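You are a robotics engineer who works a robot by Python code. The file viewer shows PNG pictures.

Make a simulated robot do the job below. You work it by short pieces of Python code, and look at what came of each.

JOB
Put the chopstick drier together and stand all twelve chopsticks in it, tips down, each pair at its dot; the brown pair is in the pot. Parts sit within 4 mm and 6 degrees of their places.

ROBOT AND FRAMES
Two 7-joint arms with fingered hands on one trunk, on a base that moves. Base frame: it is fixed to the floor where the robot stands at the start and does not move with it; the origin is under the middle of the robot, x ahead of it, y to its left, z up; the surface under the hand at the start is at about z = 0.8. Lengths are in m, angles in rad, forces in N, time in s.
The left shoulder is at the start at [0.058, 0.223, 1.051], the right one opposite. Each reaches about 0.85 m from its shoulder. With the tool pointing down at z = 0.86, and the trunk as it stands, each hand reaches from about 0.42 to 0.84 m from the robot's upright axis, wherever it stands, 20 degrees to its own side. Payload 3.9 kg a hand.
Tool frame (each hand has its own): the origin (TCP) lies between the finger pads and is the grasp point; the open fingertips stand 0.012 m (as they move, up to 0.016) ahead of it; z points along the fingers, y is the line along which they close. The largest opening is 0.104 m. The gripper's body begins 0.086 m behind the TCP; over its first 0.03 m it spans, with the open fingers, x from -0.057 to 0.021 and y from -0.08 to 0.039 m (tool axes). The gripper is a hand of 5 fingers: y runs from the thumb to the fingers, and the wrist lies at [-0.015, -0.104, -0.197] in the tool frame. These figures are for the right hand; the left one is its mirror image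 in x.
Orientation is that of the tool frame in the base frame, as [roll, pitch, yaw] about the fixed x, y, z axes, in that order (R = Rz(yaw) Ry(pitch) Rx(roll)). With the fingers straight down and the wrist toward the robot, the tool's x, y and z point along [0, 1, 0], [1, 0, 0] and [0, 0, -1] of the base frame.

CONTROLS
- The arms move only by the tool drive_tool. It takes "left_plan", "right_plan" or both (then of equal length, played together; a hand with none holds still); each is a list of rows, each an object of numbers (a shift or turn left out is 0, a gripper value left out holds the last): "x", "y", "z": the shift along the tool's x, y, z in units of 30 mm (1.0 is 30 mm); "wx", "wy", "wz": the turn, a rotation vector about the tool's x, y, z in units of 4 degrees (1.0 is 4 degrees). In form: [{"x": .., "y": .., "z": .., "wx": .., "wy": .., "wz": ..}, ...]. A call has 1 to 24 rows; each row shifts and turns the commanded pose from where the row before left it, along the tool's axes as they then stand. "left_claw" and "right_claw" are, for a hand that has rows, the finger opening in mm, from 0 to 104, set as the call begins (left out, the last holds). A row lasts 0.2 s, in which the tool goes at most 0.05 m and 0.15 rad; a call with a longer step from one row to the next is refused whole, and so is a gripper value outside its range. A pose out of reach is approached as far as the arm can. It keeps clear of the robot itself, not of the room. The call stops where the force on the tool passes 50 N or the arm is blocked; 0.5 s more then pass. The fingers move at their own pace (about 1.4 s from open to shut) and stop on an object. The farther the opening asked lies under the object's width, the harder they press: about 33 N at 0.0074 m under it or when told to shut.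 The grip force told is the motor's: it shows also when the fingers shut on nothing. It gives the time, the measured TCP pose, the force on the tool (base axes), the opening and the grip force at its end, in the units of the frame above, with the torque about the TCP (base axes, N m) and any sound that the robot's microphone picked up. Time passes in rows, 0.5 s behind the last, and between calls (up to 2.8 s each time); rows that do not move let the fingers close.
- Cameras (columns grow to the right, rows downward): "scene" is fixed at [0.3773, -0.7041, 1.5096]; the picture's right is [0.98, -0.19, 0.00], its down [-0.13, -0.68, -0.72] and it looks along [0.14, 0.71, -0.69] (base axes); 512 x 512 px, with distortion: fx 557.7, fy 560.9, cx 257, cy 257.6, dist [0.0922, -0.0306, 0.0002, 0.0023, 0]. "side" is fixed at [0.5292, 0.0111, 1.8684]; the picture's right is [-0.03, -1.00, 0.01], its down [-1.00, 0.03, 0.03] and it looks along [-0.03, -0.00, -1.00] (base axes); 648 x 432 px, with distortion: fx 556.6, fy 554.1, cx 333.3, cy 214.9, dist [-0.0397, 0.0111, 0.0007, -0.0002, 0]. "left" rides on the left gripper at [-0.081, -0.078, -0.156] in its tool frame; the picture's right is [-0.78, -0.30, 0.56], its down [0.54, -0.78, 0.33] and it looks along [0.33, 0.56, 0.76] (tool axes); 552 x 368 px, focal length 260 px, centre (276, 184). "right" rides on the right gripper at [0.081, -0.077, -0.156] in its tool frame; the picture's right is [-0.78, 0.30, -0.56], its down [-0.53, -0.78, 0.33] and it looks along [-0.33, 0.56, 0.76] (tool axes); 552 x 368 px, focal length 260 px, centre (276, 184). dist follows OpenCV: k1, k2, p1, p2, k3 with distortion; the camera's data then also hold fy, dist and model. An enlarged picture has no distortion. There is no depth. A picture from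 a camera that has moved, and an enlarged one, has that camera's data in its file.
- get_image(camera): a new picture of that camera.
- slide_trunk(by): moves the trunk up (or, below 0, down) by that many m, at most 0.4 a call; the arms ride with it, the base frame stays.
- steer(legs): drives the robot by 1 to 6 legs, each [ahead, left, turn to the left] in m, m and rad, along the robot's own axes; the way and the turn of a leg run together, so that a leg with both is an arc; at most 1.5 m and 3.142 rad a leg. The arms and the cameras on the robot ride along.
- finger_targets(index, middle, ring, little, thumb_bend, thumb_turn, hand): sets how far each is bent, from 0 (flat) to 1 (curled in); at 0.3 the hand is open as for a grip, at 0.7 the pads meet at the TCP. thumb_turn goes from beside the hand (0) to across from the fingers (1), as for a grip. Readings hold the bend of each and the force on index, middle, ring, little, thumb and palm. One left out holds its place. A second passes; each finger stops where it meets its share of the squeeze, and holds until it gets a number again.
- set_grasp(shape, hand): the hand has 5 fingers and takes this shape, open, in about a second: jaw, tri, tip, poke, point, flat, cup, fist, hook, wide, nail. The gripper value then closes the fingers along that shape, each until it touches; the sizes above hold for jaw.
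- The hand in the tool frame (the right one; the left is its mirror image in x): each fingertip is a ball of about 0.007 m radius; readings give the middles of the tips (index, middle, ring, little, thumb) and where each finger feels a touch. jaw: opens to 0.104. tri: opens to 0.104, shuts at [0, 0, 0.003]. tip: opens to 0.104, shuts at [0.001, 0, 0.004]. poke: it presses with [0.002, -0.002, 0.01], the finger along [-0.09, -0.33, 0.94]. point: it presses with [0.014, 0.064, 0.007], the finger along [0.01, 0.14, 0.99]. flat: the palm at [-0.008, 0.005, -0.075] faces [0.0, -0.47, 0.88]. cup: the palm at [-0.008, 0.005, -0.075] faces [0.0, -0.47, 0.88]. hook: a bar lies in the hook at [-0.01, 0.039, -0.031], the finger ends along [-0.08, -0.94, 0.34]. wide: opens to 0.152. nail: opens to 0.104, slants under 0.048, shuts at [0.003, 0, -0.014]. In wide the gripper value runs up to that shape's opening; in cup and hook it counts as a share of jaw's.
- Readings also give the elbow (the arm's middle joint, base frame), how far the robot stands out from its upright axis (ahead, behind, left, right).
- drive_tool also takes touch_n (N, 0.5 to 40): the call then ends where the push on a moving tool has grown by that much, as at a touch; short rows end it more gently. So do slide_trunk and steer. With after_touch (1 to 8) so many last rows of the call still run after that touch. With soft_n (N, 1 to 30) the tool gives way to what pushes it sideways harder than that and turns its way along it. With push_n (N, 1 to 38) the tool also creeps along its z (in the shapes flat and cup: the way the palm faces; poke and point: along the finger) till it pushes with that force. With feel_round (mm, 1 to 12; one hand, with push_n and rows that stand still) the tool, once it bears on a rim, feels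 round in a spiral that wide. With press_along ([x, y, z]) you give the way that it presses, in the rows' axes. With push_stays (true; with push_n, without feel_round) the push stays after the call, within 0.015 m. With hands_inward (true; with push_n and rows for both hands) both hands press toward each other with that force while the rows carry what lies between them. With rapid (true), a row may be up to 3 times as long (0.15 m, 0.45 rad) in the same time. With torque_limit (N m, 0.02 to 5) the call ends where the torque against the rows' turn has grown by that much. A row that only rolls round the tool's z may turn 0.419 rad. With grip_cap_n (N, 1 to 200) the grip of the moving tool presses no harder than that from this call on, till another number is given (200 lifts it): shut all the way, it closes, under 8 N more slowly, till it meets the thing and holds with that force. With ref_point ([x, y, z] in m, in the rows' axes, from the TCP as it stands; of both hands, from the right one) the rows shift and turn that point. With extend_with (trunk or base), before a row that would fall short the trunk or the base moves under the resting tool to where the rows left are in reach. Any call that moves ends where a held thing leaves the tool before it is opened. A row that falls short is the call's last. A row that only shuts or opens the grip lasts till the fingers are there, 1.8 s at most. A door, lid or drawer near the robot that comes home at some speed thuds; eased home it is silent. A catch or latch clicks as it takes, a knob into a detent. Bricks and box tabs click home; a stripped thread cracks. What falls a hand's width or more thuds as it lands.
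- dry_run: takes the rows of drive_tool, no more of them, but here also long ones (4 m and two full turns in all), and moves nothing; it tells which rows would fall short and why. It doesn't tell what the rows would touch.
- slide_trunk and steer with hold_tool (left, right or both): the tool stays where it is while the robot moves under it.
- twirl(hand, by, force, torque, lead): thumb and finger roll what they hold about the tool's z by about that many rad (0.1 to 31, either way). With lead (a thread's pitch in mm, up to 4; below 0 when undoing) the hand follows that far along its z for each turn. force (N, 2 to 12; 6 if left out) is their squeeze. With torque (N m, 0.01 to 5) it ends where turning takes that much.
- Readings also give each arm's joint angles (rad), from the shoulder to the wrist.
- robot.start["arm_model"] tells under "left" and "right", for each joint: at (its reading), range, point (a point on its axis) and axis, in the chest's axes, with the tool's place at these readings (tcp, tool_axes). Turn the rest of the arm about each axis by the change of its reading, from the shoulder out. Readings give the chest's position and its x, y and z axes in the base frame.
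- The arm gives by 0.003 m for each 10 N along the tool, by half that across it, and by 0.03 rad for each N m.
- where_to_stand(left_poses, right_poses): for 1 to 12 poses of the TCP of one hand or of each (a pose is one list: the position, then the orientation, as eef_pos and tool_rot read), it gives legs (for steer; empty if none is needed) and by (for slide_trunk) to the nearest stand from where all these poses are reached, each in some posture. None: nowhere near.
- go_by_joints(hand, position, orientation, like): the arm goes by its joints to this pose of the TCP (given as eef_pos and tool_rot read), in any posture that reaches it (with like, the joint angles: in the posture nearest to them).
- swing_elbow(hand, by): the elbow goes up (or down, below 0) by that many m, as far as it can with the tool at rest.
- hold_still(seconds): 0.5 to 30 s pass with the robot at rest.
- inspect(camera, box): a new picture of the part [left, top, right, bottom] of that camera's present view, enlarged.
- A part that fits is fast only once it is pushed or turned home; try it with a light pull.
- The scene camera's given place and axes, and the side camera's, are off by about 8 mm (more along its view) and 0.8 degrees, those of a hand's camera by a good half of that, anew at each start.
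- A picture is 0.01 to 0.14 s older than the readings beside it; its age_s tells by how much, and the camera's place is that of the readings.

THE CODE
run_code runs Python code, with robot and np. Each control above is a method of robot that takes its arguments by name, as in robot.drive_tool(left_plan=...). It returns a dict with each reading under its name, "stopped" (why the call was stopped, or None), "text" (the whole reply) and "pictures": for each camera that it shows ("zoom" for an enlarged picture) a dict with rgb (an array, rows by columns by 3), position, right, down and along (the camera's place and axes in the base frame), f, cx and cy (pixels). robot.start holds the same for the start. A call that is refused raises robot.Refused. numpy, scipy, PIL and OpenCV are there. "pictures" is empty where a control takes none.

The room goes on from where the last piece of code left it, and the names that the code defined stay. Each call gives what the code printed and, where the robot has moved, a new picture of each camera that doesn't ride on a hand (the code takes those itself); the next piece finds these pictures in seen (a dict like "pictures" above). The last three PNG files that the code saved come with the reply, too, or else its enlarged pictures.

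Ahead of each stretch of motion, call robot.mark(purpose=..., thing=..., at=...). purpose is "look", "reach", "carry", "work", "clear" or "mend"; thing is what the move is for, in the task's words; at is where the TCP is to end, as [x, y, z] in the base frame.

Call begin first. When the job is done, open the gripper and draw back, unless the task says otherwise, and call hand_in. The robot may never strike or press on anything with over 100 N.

Request:
begin()

```text
The code runs in /workdir/runs/start0.
time: 0.0
left_eef_pos: [0.5819, 0.1568, 1.0741]
left_tool_rot: [-3.138, 0.001, 1.574]
left_force: [0.1, 0.5, -0.8]
left_wrist_torque: [0.06, 0.0, 0.0]
left_opening: 0.1037
left_grasp_force: 0.0
left_shape: jaw
left_bend: [0.3, 0.3, 0.3, 0.3, 0.3, 0.97]
left_finger forces: [0.1, 0.0, 0.0, 0.0, 0.0, 0.1]
left_fingertips: [[-0.0054, 0.0576, 0.0025], [0.0107, 0.0589, 0.0045], [0.0284, 0.0595, 0.0006], [0.0431, 0.0573, -0.0187], [0.0, -0.0599, 0.0021]]
left_joint angles: [1.667, 0.396, -0.674, 1.566, 0.833, -2.012, 0.688]
left_elbow: [0.366, 0.3387, 1.0438]
right_eef_pos: [0.4365, -0.2647, 1.0355]
right_tool_rot: [-3.141, 0.002, 1.571]
right_force: [0.5, -0.1, -0.5]
right_wrist_torque: [0.0, 0.01, -0.01]
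right_opening: 0.1036
right_grasp_force: 0.1
right_shape: jaw
right_bend: [0.3, 0.3, 0.3, 0.3, 0.3, 0.97]
right_finger forces: [0.0, 0.0, 0.1, 0.0, 0.1, 0.1]
right_fingertips: [[0.0062, 0.058, 0.0028], [-0.0111, 0.0588, 0.0034], [-0.0278, 0.059, 0.0002], [-0.0434, 0.0574, -0.0188], [-0.0001, -0.0591, 0.0022]]
right_joint angles: [0.009, 2.196, 0.557, 2.155, 1.759, -1.063, 0.939]
right_elbow: [0.1071, -0.4826, 1.244]
trunk travel left (down, up): [-0.175, 0.216]
robot x, y, heading: [-0.0002, -0.0, -0.005]
stands out: [0.657, 0.424, 0.415, 0.563]
chest position: [0.0198, -0.0014, 1.0568]
chest axes: [[0.9858, 0.0001, -0.1682], [0.0, 1.0, 0.0007], [0.1682, -0.0007, 0.9858]]
at 0 s; pictures: scene, side
```

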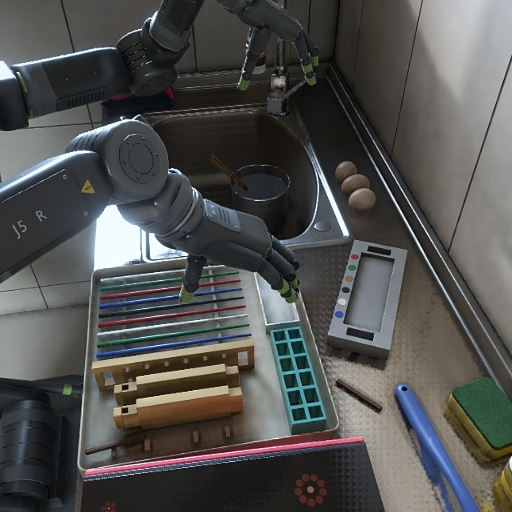

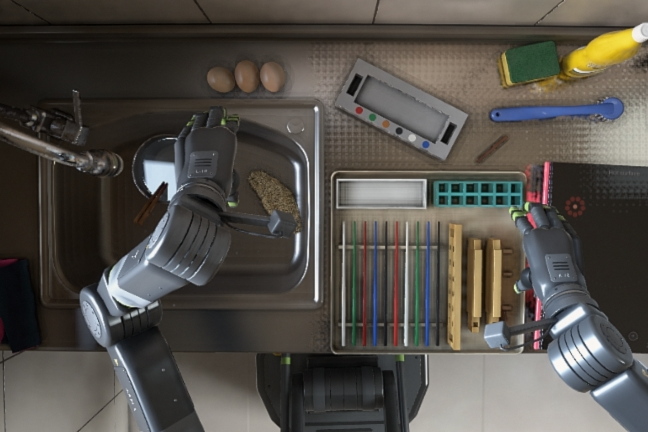

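```python
import os
print(os.getcwd())
print(robot.start.keys())
from PIL import Image
def save(p,name):
    Image.fromarray(np.asarray(p['rgb']).astype(np.uint8)).save(name)
def meta(p): return {k:(np.round(v,4).tolist() if k!='rgb' and not isinstance(v,str) else None) for k,v in p.items()}
for c,p in robot.start['pictures'].items(): print(c,meta(p))
Z={}
for n,(c,b) in {'base':('side',[325,45,485,165]),'tray1':('side',[325,165,535,360]),'tray2':('scene',[70,260,340,480])}.items():
    r=robot.inspect(camera=c,box=b); Z[n]=r['pictures']['zoom']; print(n,Z[n]['rgb'].shape,meta(Z[n])); save(Z[n],n+'.png')
print(robot.start['arm_model'])
```

```text
/workdir/runs/start0
dict_keys(['stopped', 'text', 'time', 'left_eef_pos', 'left_tool_rot', 'left_force', 'left_wrist_torque', 'left_opening', 'left_grasp_force', 'left_shape', 'left_bend', 'left_finger forces', 'left_fingertips', 'left_joint angles', 'left_elbow', 'right_eef_pos', 'right_tool_rot', 'right_force', 'right_wrist_torque', 'right_opening', 'right_grasp_force', 'right_shape', 'right_bend', 'right_finger forces', 'right_fingertips', 'right_joint angles', 'right_elbow', 'trunk travel left (down, up)', 'robot x, y, heading', 'stands out', 'chest position', 'chest axes', 'pictures', 'arm_model'])
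scene {'position': [0.3773, -0.7041, 1.5096], 'right': [0.9809, -0.1946, 0.0], 'down': [-0.1344, -0.6775, -0.7231], 'along': [0.1407, 0.7093, -0.6907], 'f': 557.7, 'cx': 257.0, 'cy': 257.6, 'fy': 560.9, 'dist': [0.0922, -0.0306, 0.0002, 0.0023, 0.0], 'model': None, 'age_s': 0.098, 'rgb': None}
right {'position': [0.3591, -0.1835, 1.1931], 'right': [0.2966, -0.7764, 0.5562], 'down': [-0.7763, -0.5352, -0.3331], 'along': [0.5563, -0.3329, -0.7614], 'f': 259.5, 'cx': 276.0, 'cy': 184.0, 'age_s': 0.123, 'rgb': None}
left {'position': [0.5031, 0.0753, 1.2293], 'right': [-0.2961, -0.7765, -0.5563], 'down': [-0.7784, 0.5336, -0.3306], 'along': [0.5535, 0.3352, -0.7624], 'f': 259.5, 'cx': 276.0, 'cy': 184.0, 'age_s': 0.112, 'rgb': None}
side {'position': [0.5292, 0.0111, 1.8684], 'right': [-0.0313, -0.9995, 0.0058], 'down': [-0.999, 0.0315, 0.0328], 'along': [-0.033, -0.0047, -0.9994], 'f': 556.6, 'cx': 333.3, 'cy': 214.9, 'fy': 554.1, 'dist': [-0.0397, 0.0111, 0.0007, -0.0002, 0.0], 'model': None, 'age_s': 0.113, 'rgb': None}
base (436, 648, 3) {'position': [0.5292, 0.0111, 1.8684], 'right': [-0.0313, -0.9995, 0.0058], 'down': [-0.999, 0.0315, 0.0328], 'along': [-0.033, -0.0047, -0.9994], 'f': 1993.5, 'cx': 65.3, 'cy': 615.7, 'age_s': 0.113, 'rgb': None}
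tray1 (436, 648, 3) {'position': [0.5292, 0.0111, 1.8684], 'right': [-0.0313, -0.9995, 0.0058], 'down': [-0.999, 0.0315, 0.0328], 'along': [-0.033, -0.0047, -0.9994], 'f': 1231.4, 'cx': 108.2, 'cy': 111.6, 'age_s': 0.113, 'rgb': None}
tray2 (512, 512, 3) {'position': [0.3773, -0.7041, 1.5096], 'right': [0.9809, -0.1946, 0.0], 'down': [-0.1344, -0.6775, -0.7231], 'along': [0.1407, 0.7093, -0.6907], 'f': 1064.0, 'cx': 354.1, 'cy': 45.6, 'age_s': 0.098, 'rgb': None}
{'left': {'at': [1.66592, 0.39671, -0.67352, 1.56486, 0.83165, -2.01184, 0.68714], 'range': [[-1.15192, 2.96706], [-0.40143, 2.56563], [-2.56563, 2.56563], [0.03491, 2.51327], [-2.86234, 2.86234], [-2.00713, 2.00713], [-3.00197, 3.00197]], 'point': [[0.0381, 0.1543, 0.0003], [0.0382, 0.2238, 0.0002], [0.1284, 0.2618, 0.009], [0.3422, 0.3389, 0.0454], [0.3769, 0.2913, 0.1247], [0.4118, 0.1736, 0.2897], [0.4518, 0.1736, 0.252]], 'axis': [[-0.0001, -1.0, 0.0007], [-0.0967, 0.0007, 0.9953], [-0.9181, -0.3863, -0.089], [0.3608, -0.7214, -0.591], [-0.1696, 0.5724, -0.8022], [-0.4347, -0.774, -0.4604], [-0.7274, 0.0004, 0.6862]], 'slides': [False, False, False, False, False, False, False], 'tcp': [0.5479, 0.1584, 0.1128], 'tool_axes': [[-0.0007, 1.0, -0.0013], [0.9858, 0.0009, 0.168], [0.168, -0.0012, -0.9858]]}, 'right': {'at': [0.00803, 2.19615, 0.55676, 2.15531, 1.75999, -1.06221, 0.93969], 'range': [[-1.15192, 2.96706], [-0.40143, 2.56563], [-2.56563, 2.56563], [0.03491, 2.51327], [-2.86234, 2.86234], [-2.00713, 2.00713], [-3.00197, 3.00197]], 'point': [[0.0381, -0.1528, 0.0005], [0.0381, -0.2223, 0.0006], [0.0375, -0.3019, 0.0582], [0.0531, -0.4815, 0.2013], [0.1308, -0.4234, 0.2198], [0.2764, -0.2783, 0.2281], [0.3164, -0.2784, 0.1904]], 'axis': [[-0.0001, -1.0, 0.0007], [-1.0, 0.0001, -0.0097], [-0.0058, -0.8103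, 0.586], [-0.535, 0.4976, 0.6828], [0.7077, 0.7053, 0.0406], [0.5538, -0.5895, 0.588], [0.7278, -0.0005, -0.6858]], 'slides': [False, False, False, False, False, False, False], 'tcp': [0.4125, -0.2635, 0.0513], 'tool_axes': [[-0.0001, 1.0, -0.0008], [0.9857, 0.0002, 0.1685], [0.1685, -0.0008, -0.9857]]}}
at 0 s; pictures: base.png, tray1.png, tray2.png
```

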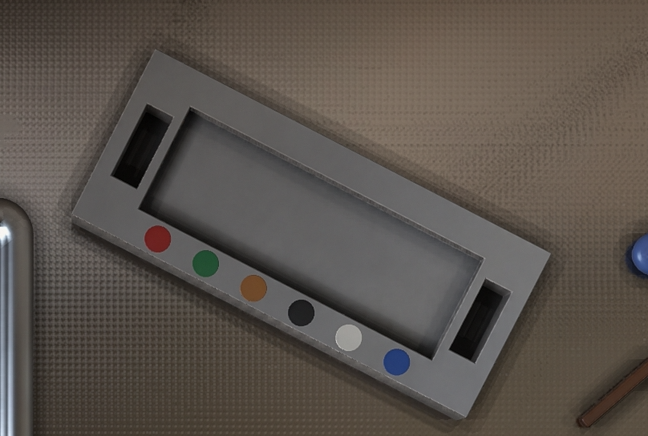

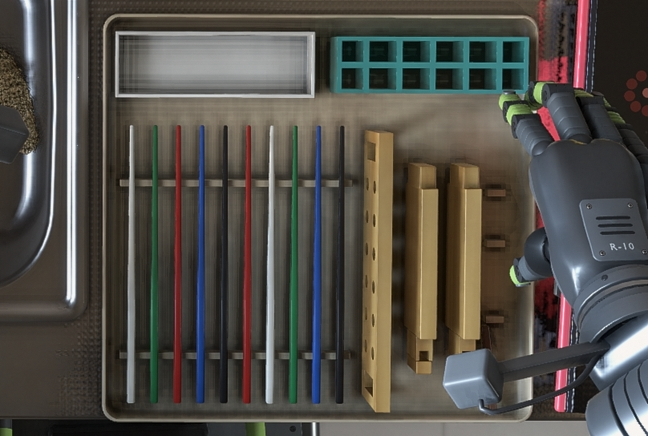

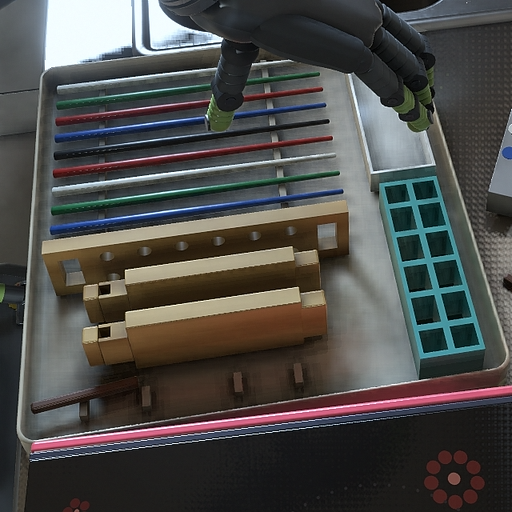

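```python
def zoom(c,b,n):
    r=robot.inspect(camera=c,box=b); Z[n]=r['pictures']['zoom']; save(Z[n],n+'.png'); return Z[n]
zoom('scene',[80,340,170,465],'a')
zoom('scene',[165,330,275,455],'b')
zoom('side',[435,215,540,360],'c')
```

```text
at 0 s; pictures: a.png, b.png, c.png
```

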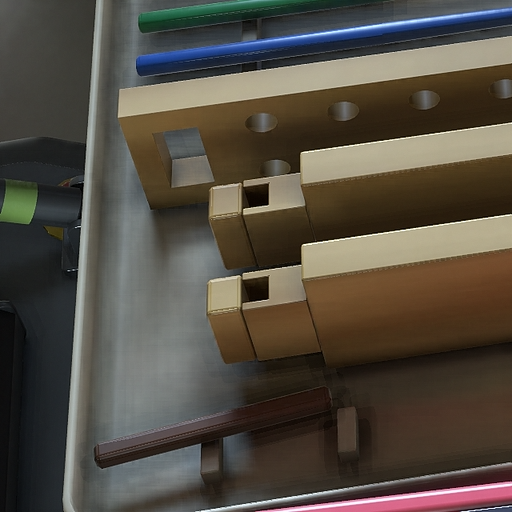

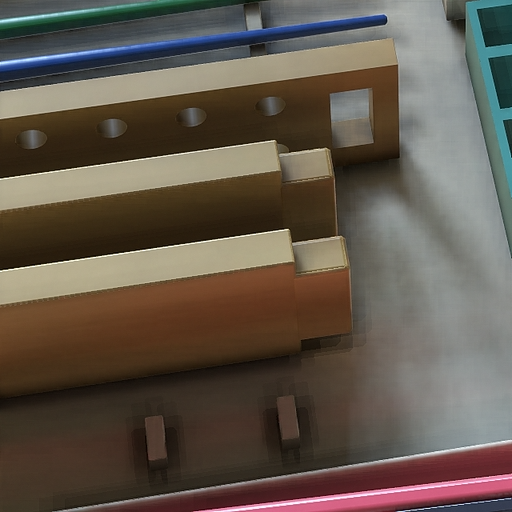

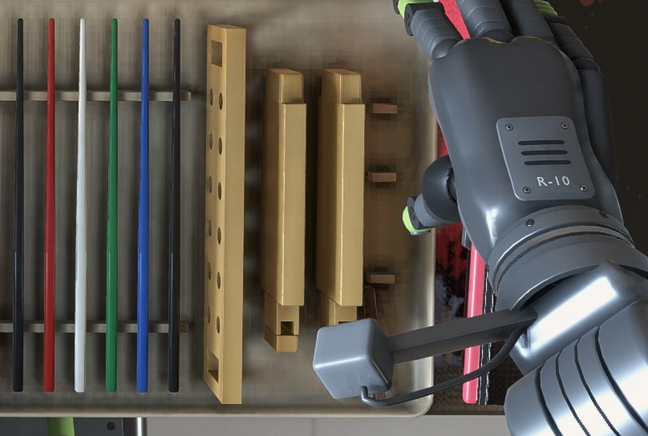

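```python
def img(c,n=None):
    r=robot.get_image(camera=c); p=r['pictures'][c]; n=n or c; Z[n]=p; save(p,n+'.png'); return p
img('left','L0');img('right','R0')
zoom('scene',[195,135,305,245],'pot')
```

```text
at 0 s; pictures: L0.png, R0.png, pot.png
```

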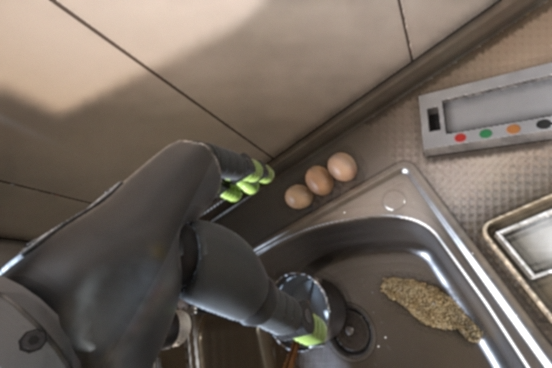

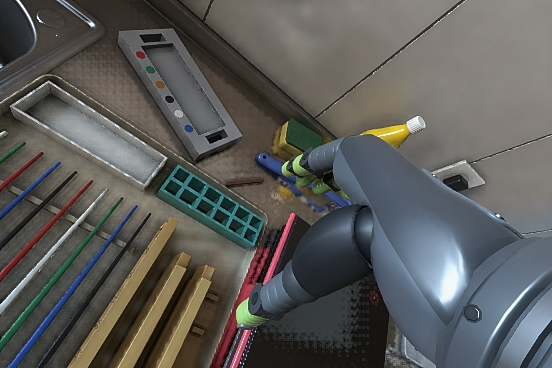

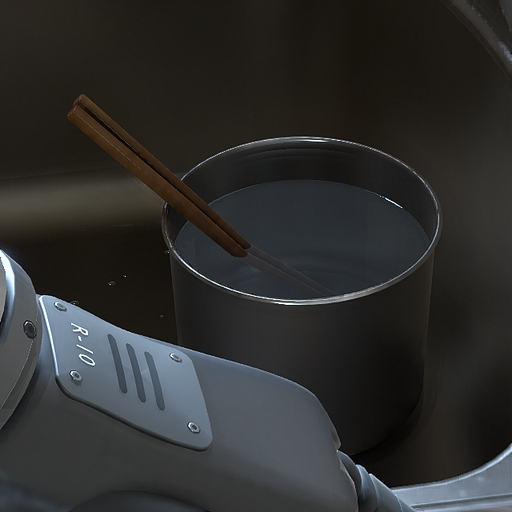

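```python
zoom('scene',[320,235,420,365],'a')
zoom('scene',[315,360,400,430],'b')
zoom('scene',[245,265,345,440],'c')
```

```text
at 0 s; pictures: a.png, b.png, c.png
```

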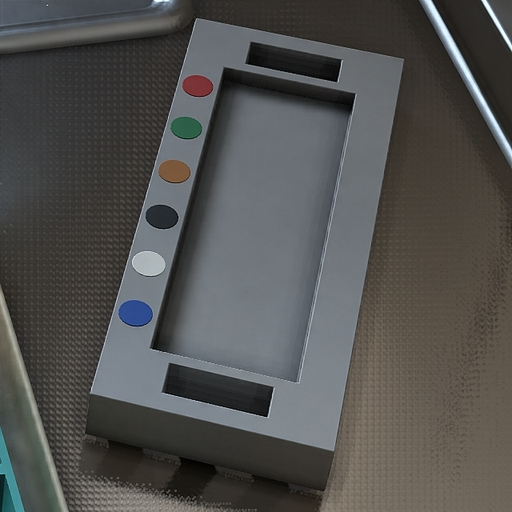

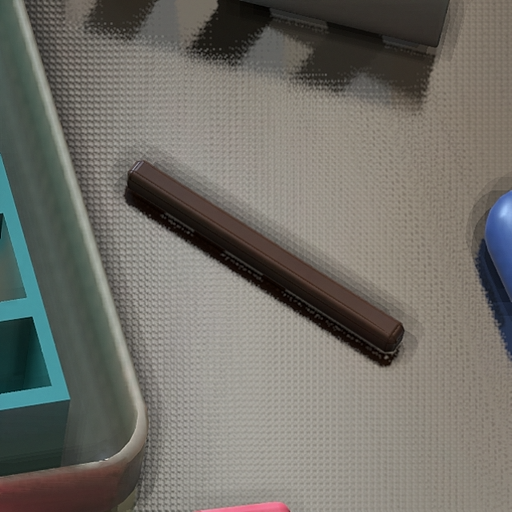

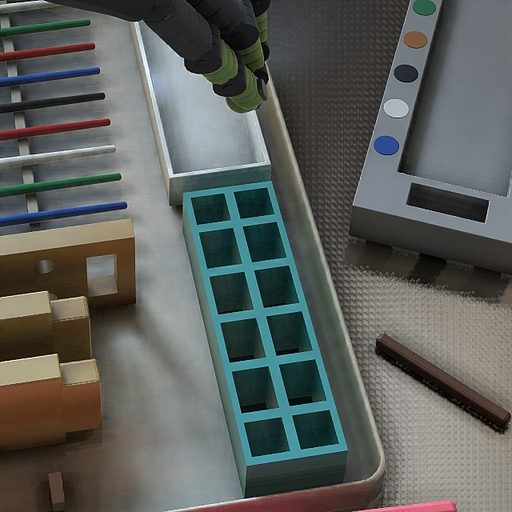

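```python
zoom('side',[425,170,533,242],'d')
zoom('side',[328,165,436,237],'e')
zoom('side',[440,110,548,182],'f')
```

```text
at 0 s; pictures: d.png, e.png, f.png
```

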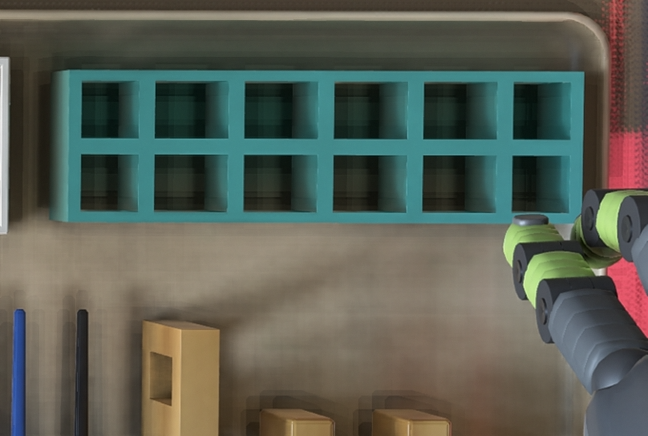

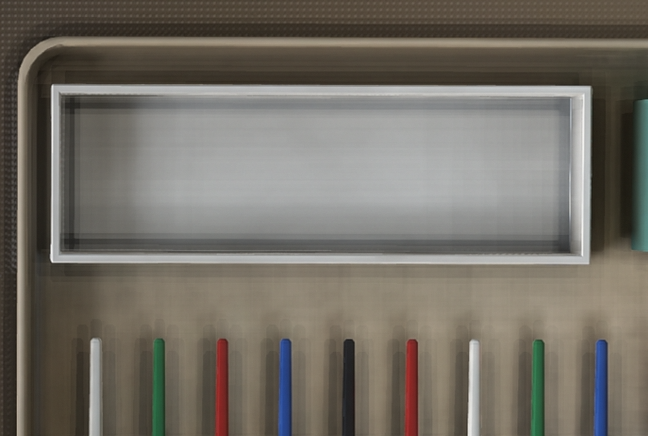

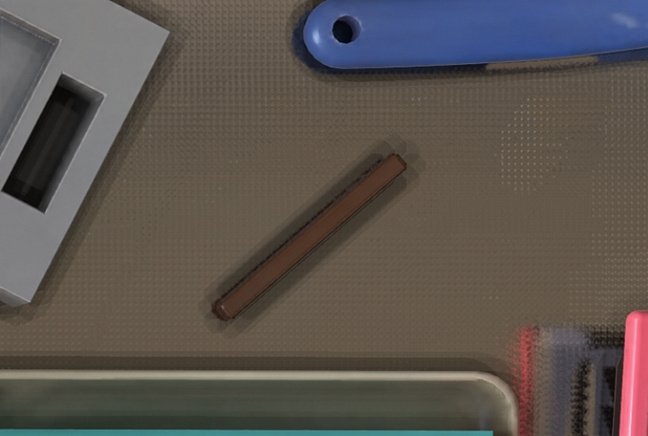

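```python
import time, cv2, pickle
from scipy.spatial.transform import Rotation as Rot
from scipy.optimize import least_squares
np.set_printoptions(precision=4,suppress=True,linewidth=160)
t=time.time()
r=robot.inspect(camera='right',box=[105,20,255,170]); print(time.time()-t, r['text'][:300]); Z['Rb']=r['pictures']['zoom']; save(Z['Rb'],'Rb.png'); print(meta(Z['Rb']))
zoom('left',[410,60,552,165],'Lb')
zoom('right',[0,70,280,260],'Rt')
print(os.cpu_count())
```

```text
0.8430469036102295 2.45 times; it has an f, cx and cy of its own
{'position': [0.3591, -0.1835, 1.1931], 'right': [0.2966, -0.7764, 0.5562], 'down': [-0.7763, -0.5352, -0.3331], 'along': [0.5563, -0.3329, -0.7614], 'f': 636.7, 'cx': 511.5, 'cy': 402.3, 'age_s': 0.123, 'rgb': None}
2
at 0 s; pictures: Rb.png, Lb.png, Rt.png
```

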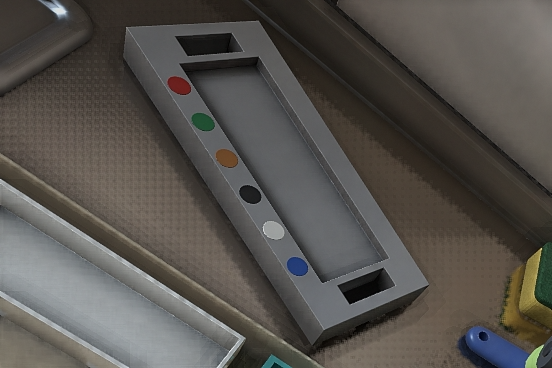

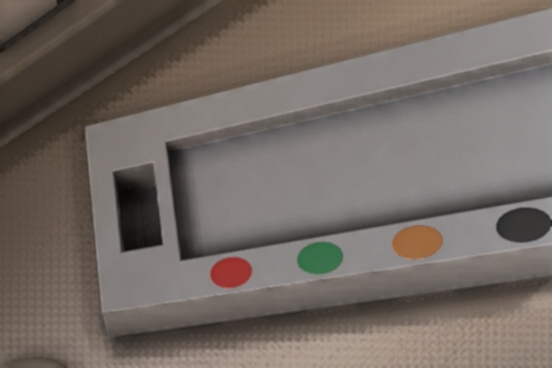

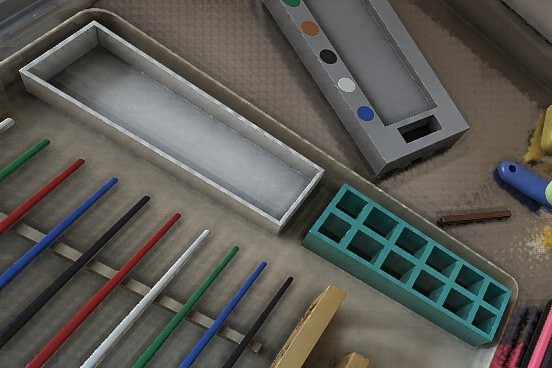

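```python
lib = r'''
import numpy as np, cv2, pickle
from PIL import Image
from scipy.spatial.transform import Rotation as Rot
from scipy.optimize import least_squares
from scipy.ndimage import map_coordinates, gaussian_filter
SZ={'scene':(512,512),'side':(648,432),'left':(552,368),'right':(552,368)}
CORR={c:np.zeros(7) for c in SZ}   # rotvec (cam frame), shift (cam frame), f scale
def ortho(M):
    u,s,vt=np.linalg.svd(M); return u@vt
class V:
    """an undistorted view; array index = coordinate-0.5"""
    def __init__(s,cam,rgb,pos,R,f,cx,cy):
        s.cam=cam; s.rgb=np.asarray(rgb).astype(np.uint8); s.pos=np.array(pos,float); s.R=ortho(np.array(R,float)); s.f=f; s.cx=cx; s.cy=cy; s._g=None; s.own=np.zeros(6)
    def pose(s,c=None,own=None):
        c=CORR[s.cam] if c is None else c
        o=s.own if own is None else own
        return s.pos+s.R@(c[3:6]+o[3:6]), s.R@Rot.from_rotvec(c[:3]+o[:3]).as_matrix(), s.f*(1+c[6])
    def proj(s,P,c=None,own=None):
        p,R,f=s.pose(c,own); q=(np.asarray(P,float)-p)@R
        return np.stack([s.cx-0.5+f*q[...,0]/q[...,2], s.cy-0.5+f*q[...,1]/q[...,2]],-1)
    def depth(s,P):
        p,R,f=s.pose(); return ((np.asarray(P,float)-p)@R)[...,2]
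    def ray(s,uv):
        p,R,f=s.pose(); d=R@np.array([(uv[0]+0.5-s.cx)/f,(uv[1]+0.5-s.cy)/f,1.]); return p,d/np.linalg.norm(d)
    def onz(s,uv,z):
        p,d=s.ray(uv); return p+d*(z-p[2])/d[2]
    def onplane(s,uv,p0,n):
        p,d=s.ray(uv); return p+d*((np.array(p0)-p)@n)/(d@n)
    def crop(s,uv,w,h=None,k=1.0):
        h=h or w; x0=uv[0]-w/2/k; y0=uv[1]-h/2/k
        M=np.array([[k,0,-k*x0],[0,k,-k*y0]])
        src=s.rgb if k>=0.7 else cv2.GaussianBlur(s.rgb,(0,0),0.4/k)
        im=cv2.warpAffine(src,M,(w,h),flags=cv2.INTER_CUBIC)
        v=V(s.cam,im,s.pos,s.R,s.f*k,(s.cx-0.5-x0)*k+0.5,(s.cy-0.5-y0)*k+0.5); v.own=s.own; return v
    def around(s,P,size,w=700,h=None):
        k=w/(size*s.f/s.depth(P)); return s.crop(s.proj(P),w,h,k)
    def save(s,n,gam=1.0):
        Image.fromarray(gamma(s.rgb,gam)).save(n+'.png')
    def g(s):
        if s._g is None: s._g=cv2.GaussianBlur(np.sqrt(s.rgb.astype(np.float32)*255),(0,0),0.8)
        return s._g
def gamma(im,g):
    return im if g==1 else (255*(im/255.)**g).astype(np.uint8)
def mkV(cam,p):
    R=np.array([p['right'],p['down'],p['along']]).T
    rgb=np.asarray(p['rgb']).astype(np.uint8)
    if 'dist' in p and p['dist'] is not None:
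        K=np.array([[p['f'],0,p['cx']-.5],[0,p['fy'],p['cy']-.5],[0,0,1]]); K2=K.copy(); K2[1,1]=p['f']
        rgb=cv2.undistort(rgb,K,np.array(p['dist']),None,K2)
    return V(cam,rgb,p['position'],R,p['f'],p['cx'],p['cy'])
def tri(obs):
    A=np.zeros((3,3)); b=np.zeros(3); rs=[]
    for v,uv in obs:
        p,d=v.ray(uv); M=np.eye(3)-np.outer(d,d); A+=M; b+=M@p; rs.append((M,p))
    X=np.linalg.solve(A,b); return X,np.array([np.linalg.norm(M@(X-p)) for M,p in rs])*1000
def sheet(ims,name,cols=None):
    ims=[i.rgb if hasattr(i,'rgb') else i for i in ims]; cols=cols or len(ims)
    h=max(i.shape[0] for i in ims); w=max(i.shape[1] for i in ims); rows=(len(ims)+cols-1)//cols
    o=np.zeros((h*rows,w*cols,3),np.uint8)
    for k,i in enumerate(ims): o[(k//cols)*h:(k//cols)*h+i.shape[0],(k%cols)*w:(k%cols)*w+i.shape[1]]=i
    Image.fromarray(o).save(name+'.png')
def draw(v,segs=(),pts=(),col=(255,0,255),gam=1.0,im=None):
    im=gamma(v.rgb,gam).copy() if im is None else im
    for a,b in segs:
        if min(v.depth(a),v.depth(b))<0.02: continue
        A=v.proj(a);B=v.proj(b)
        if max(abs(A).max(),abs(B).max())>2e4: continue
        cv2.line(im,tuple(int(x) for x in np.round(A*16)),tuple(int(x) for x in np.round(B*16)),col,1,cv2.LINE_AA,4)
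    for p in pts:
        A=v.proj(p); cv2.drawMarker(im,tuple(int(x) for x in np.round(A)),col,cv2.MARKER_CROSS,9,1)
    return im
'''
open('lib.py','w').write(lib); exec(lib)
def zv(cam,box):
    W,H=SZ[cam]; box=[max(0,box[0]),max(0,box[1]),min(W,box[2]),min(H,box[3])]
    return mkV(cam,robot.inspect(camera=cam,box=[int(round(b)) for b in box])['pictures']['zoom'])
def mosaic(cam,box,k=6):
    W,H=SZ[cam]; tw,th=W/k,H/k
    box=[max(0,box[0]),max(0,box[1]),min(W,box[2]),min(H,box[3])]
    nx=max(1,int(np.ceil((box[2]-box[0]-4)/(tw-4)))); ny=max(1,int(np.ceil((box[3]-box[1]-4)/(th-4))))
    xs=np.linspace(box[0],box[2]-tw,nx) if nx>1 else [min(max(0,(box[0]+box[2]-tw)/2),W-tw)]
    ys=np.linspace(box[1],box[3]-th,ny) if ny>1 else [min(max(0,(box[1]+box[3]-th)/2),H-th)]
    T=[zv(cam,[x,y,x+tw,y+th]) for y in ys for x in xs]
    if len(T)==1: return T[0]
    f=np.median([t.f for t in T])
    lo=np.min([[-t.cx/t.f,-t.cy/t.f] for t in T],0); hi=np.max([[(W-t.cx)/t.f,(H-t.cy)/t.f] for t in T],0)
    w,h=((hi-lo)*f).astype(int); cx,cy=-lo*f
    acc=np.zeros((h,w,3),np.float32); ws=np.zeros((h,w),np.float32)
    wt=np.minimum.outer(np.minimum(np.arange(H),H-1-np.arange(H)),np.minimum(np.arange(W),W-1-np.arange(W))).clip(0,16).astype(np.float32)
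    for t in T:
        s=f/t.f; M=np.array([[s,0,cx-.5-s*(t.cx-.5)],[0,s,cy-.5-s*(t.cy-.5)]])
        ww=cv2.warpAffine(wt,M,(w,h)); acc+=cv2.warpAffine(t.rgb.astype(np.float32),M,(w,h),flags=cv2.INTER_CUBIC,borderMode=cv2.BORDER_REPLICATE)*ww[...,None]; ws+=ww
    return V(cam,(acc/np.maximum(ws,1e-3)[...,None]).clip(0,255),T[0].pos,T[0].R,f,cx,cy)
t=time.time()
VS={}
VS['side0']=mosaic('side',[320,45,540,360]); print(time.time()-t)
VS['scene0']=mosaic('scene',[75,235,420,470]); print(time.time()-t)
VS['R0']=mosaic('right',[0,20,280,368],4); print(time.time()-t)
VS['L0']=mosaic('left',[410,60,552,290],4); print(time.time()-t)
for n in ['side0','scene0','R0']: VS[n].save(n); print(n,VS[n].rgb.shape,VS[n].f)
```

```text
16.146318912506104
31.31353497505188
40.061806201934814
43.437318325042725
side0 (1899, 1323, 3) 3317.2
scene0 (1408, 2078, 3) 3382.9
R0 (1392, 1119, 3) 1038.0
at 0 s; pictures: side0.png, R0.png
```

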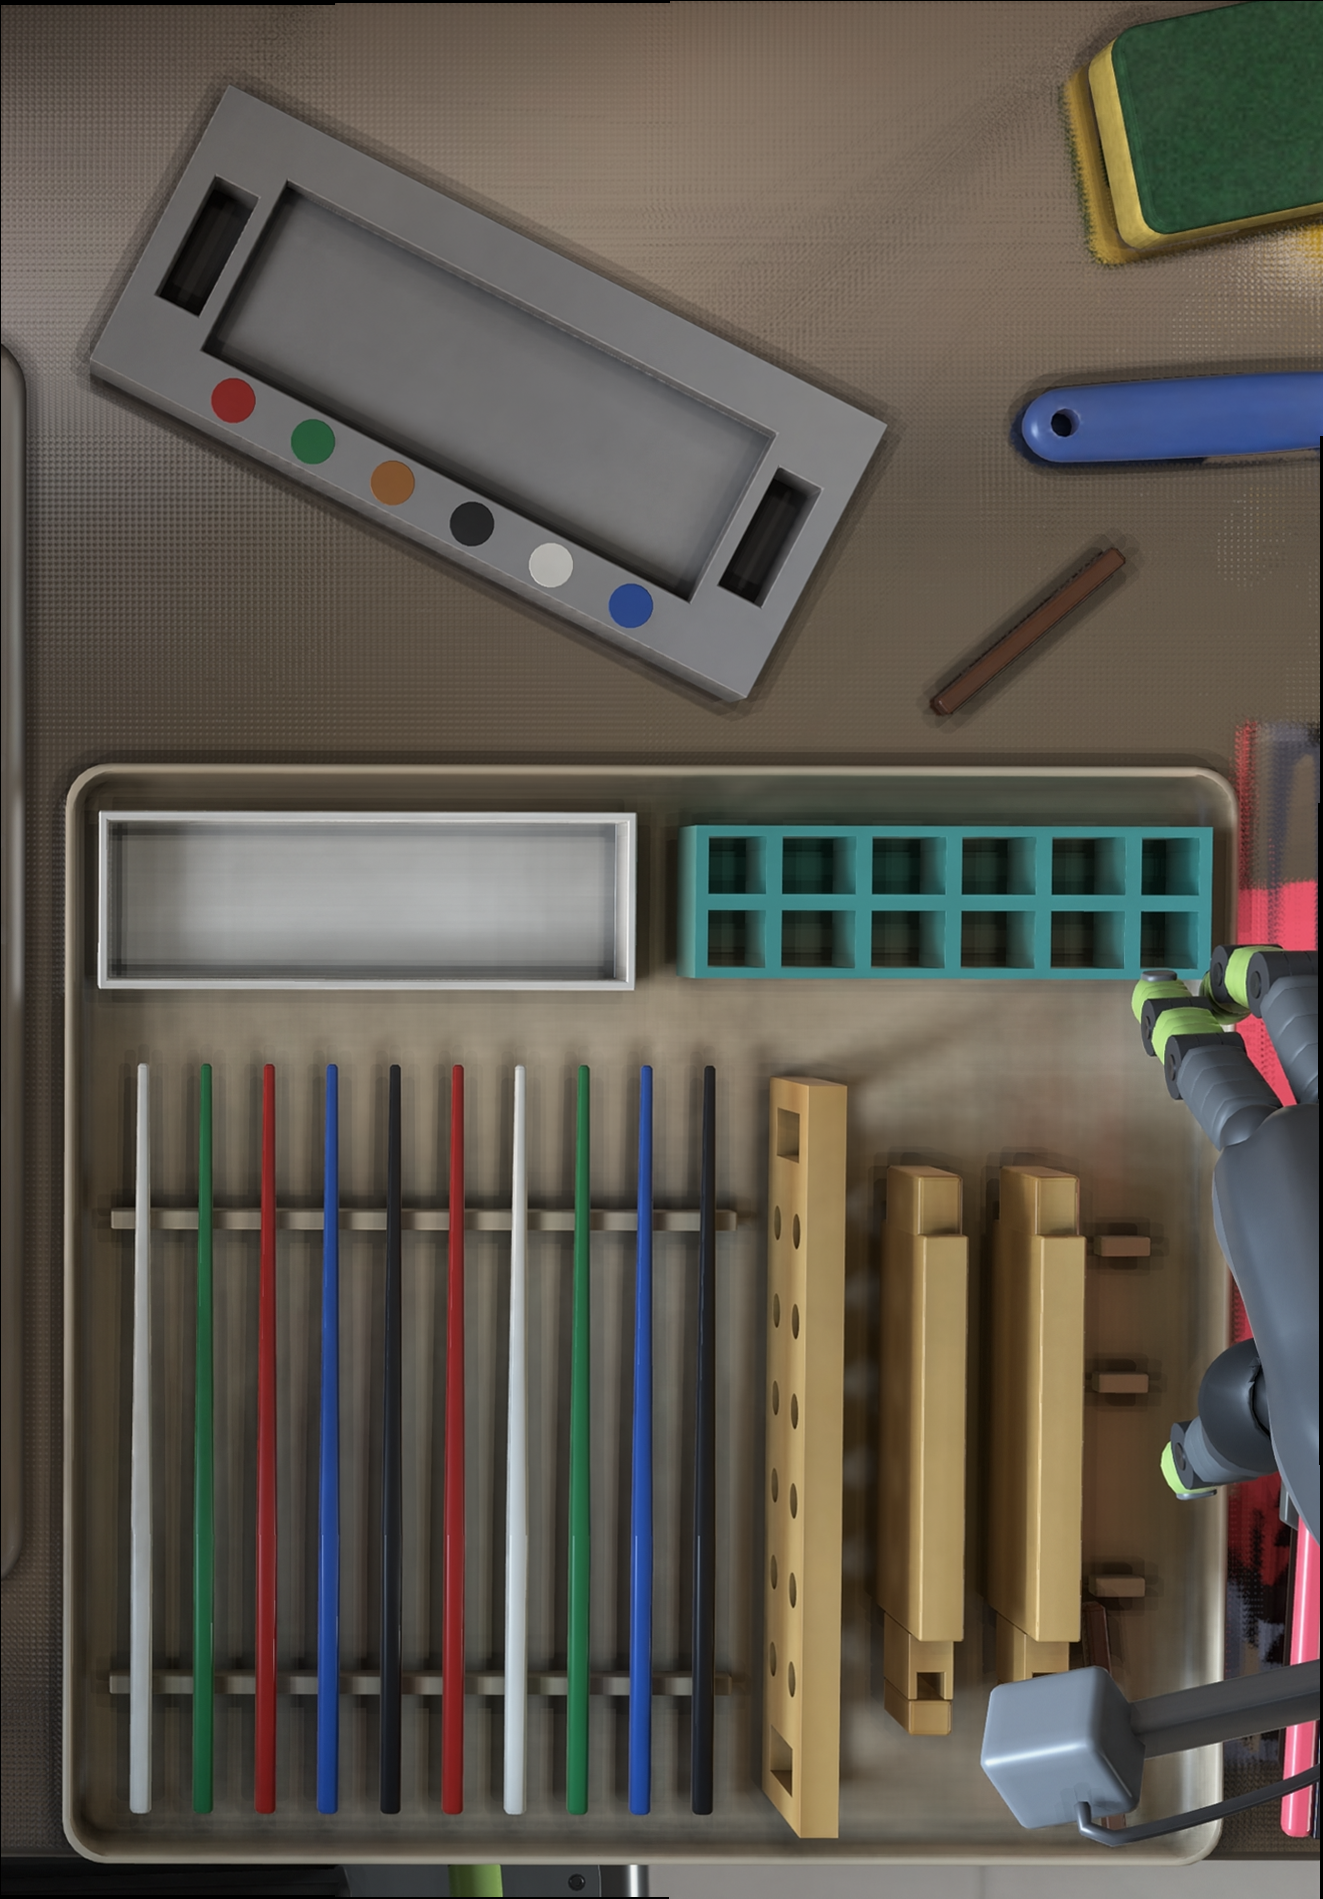

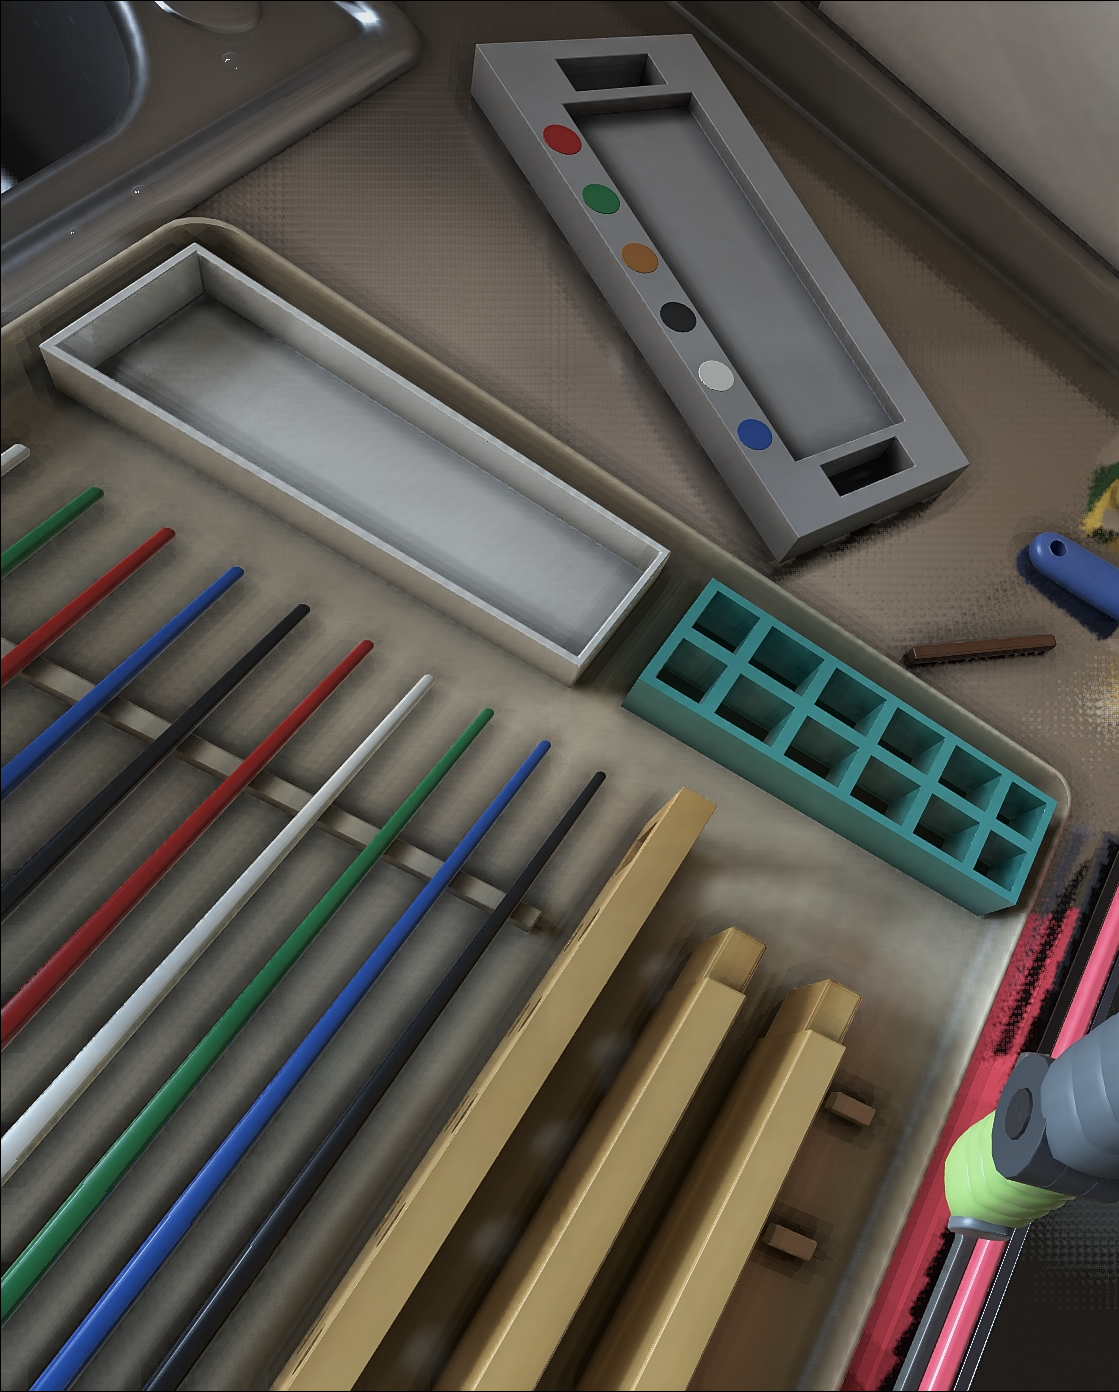

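View /workdir/runs/start0/scene0.png

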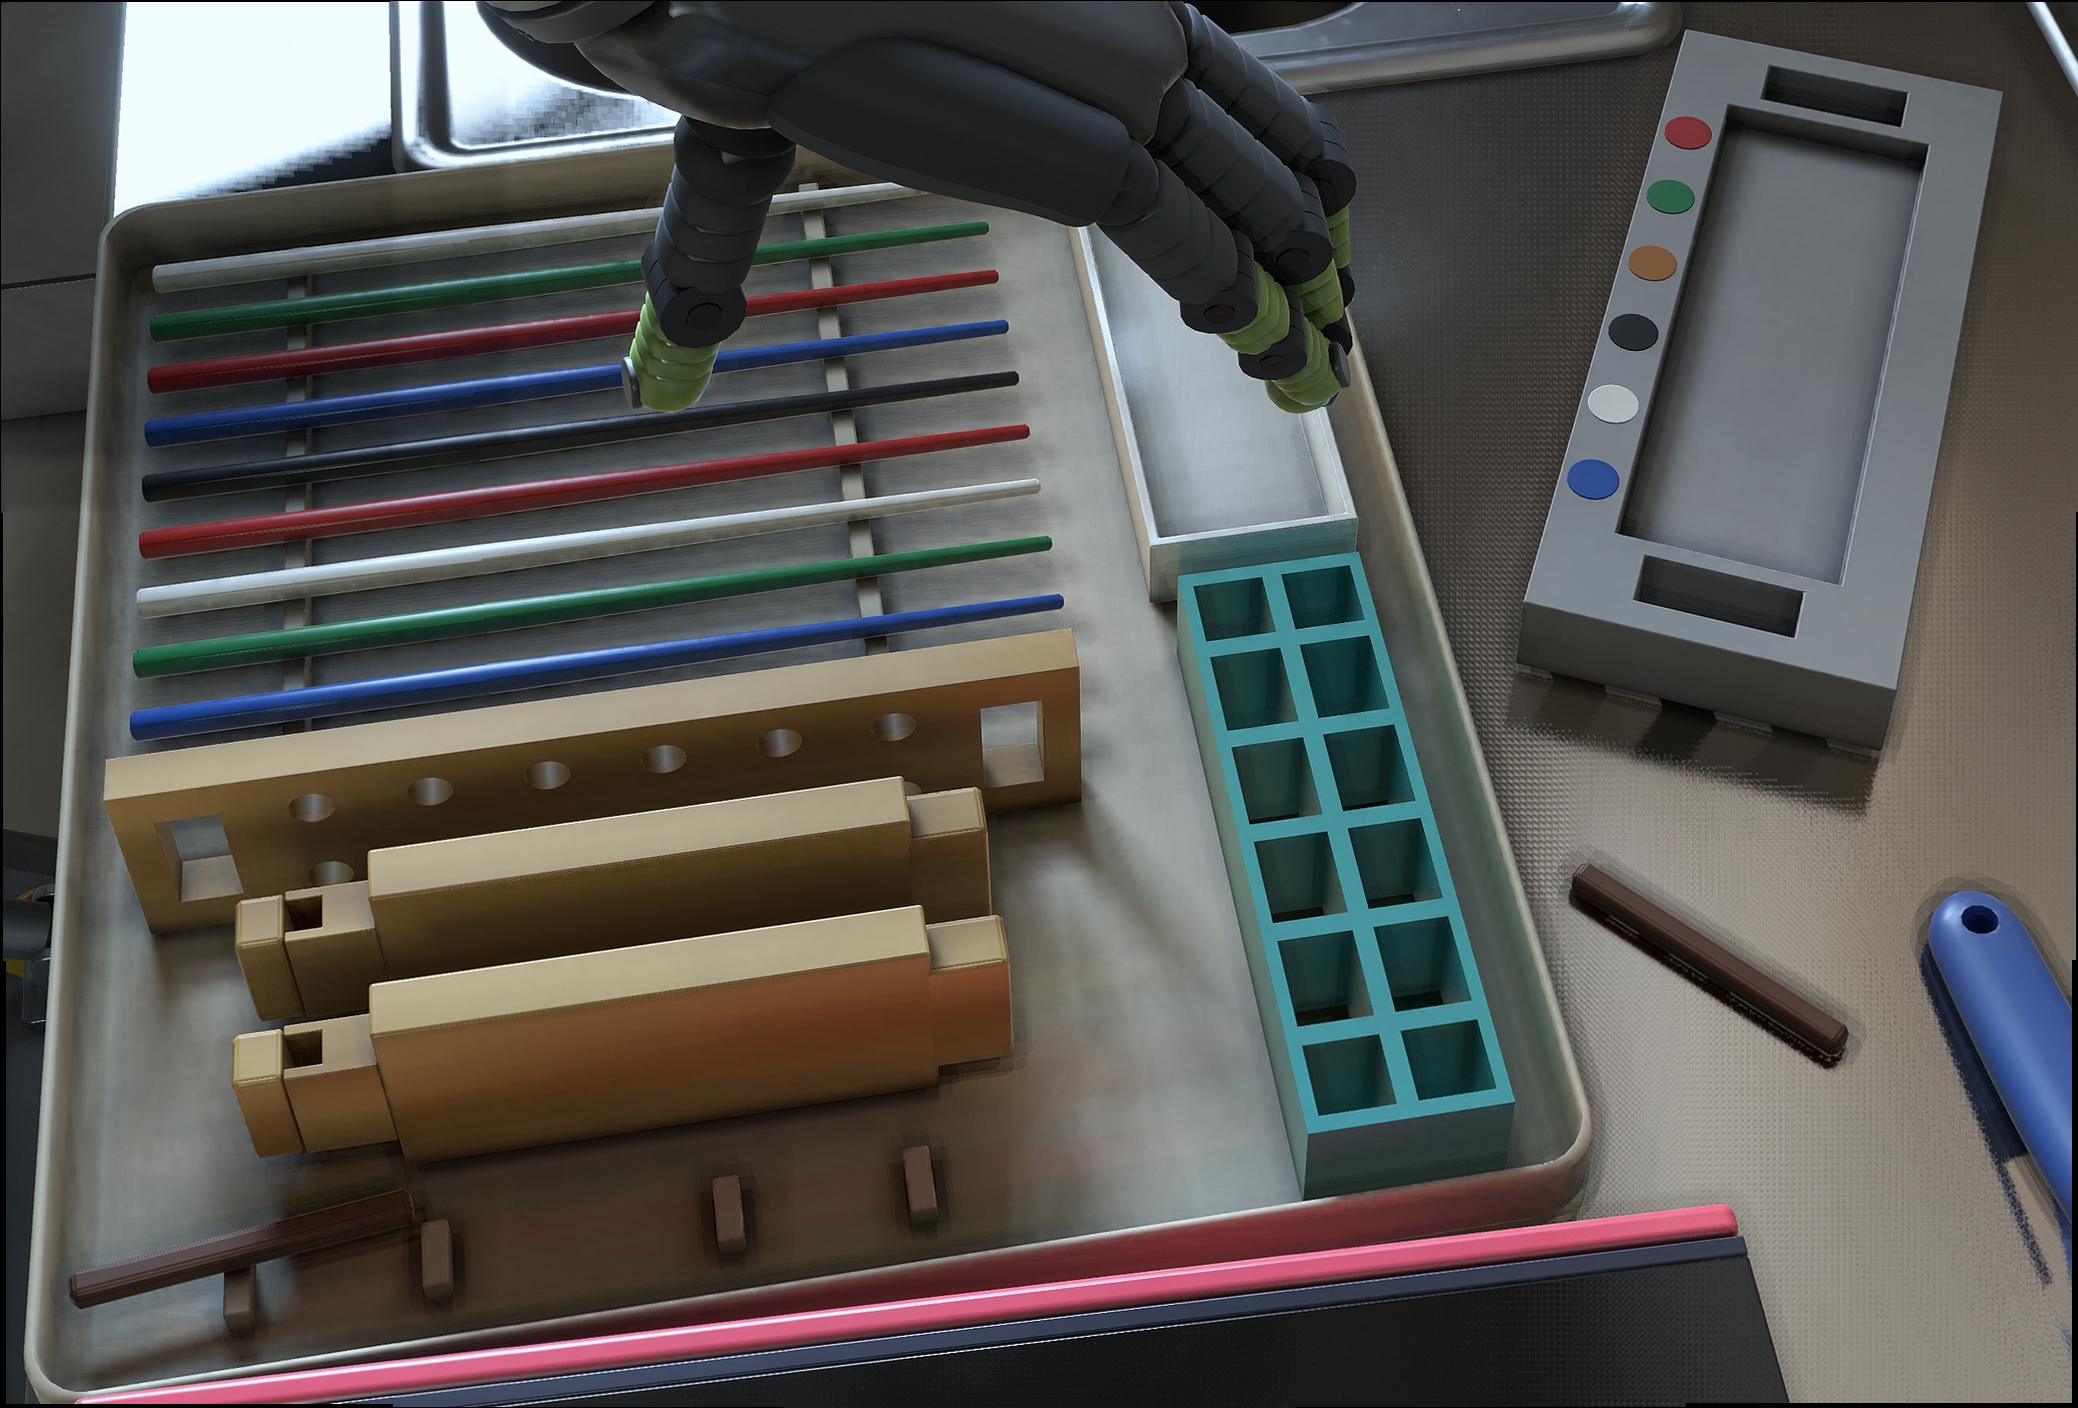

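```python
VS['L0'].save('L0m'); print(VS['L0'].rgb.shape)
```

```text
(920, 567, 3)
at 0 s; pictures: L0m.png
```

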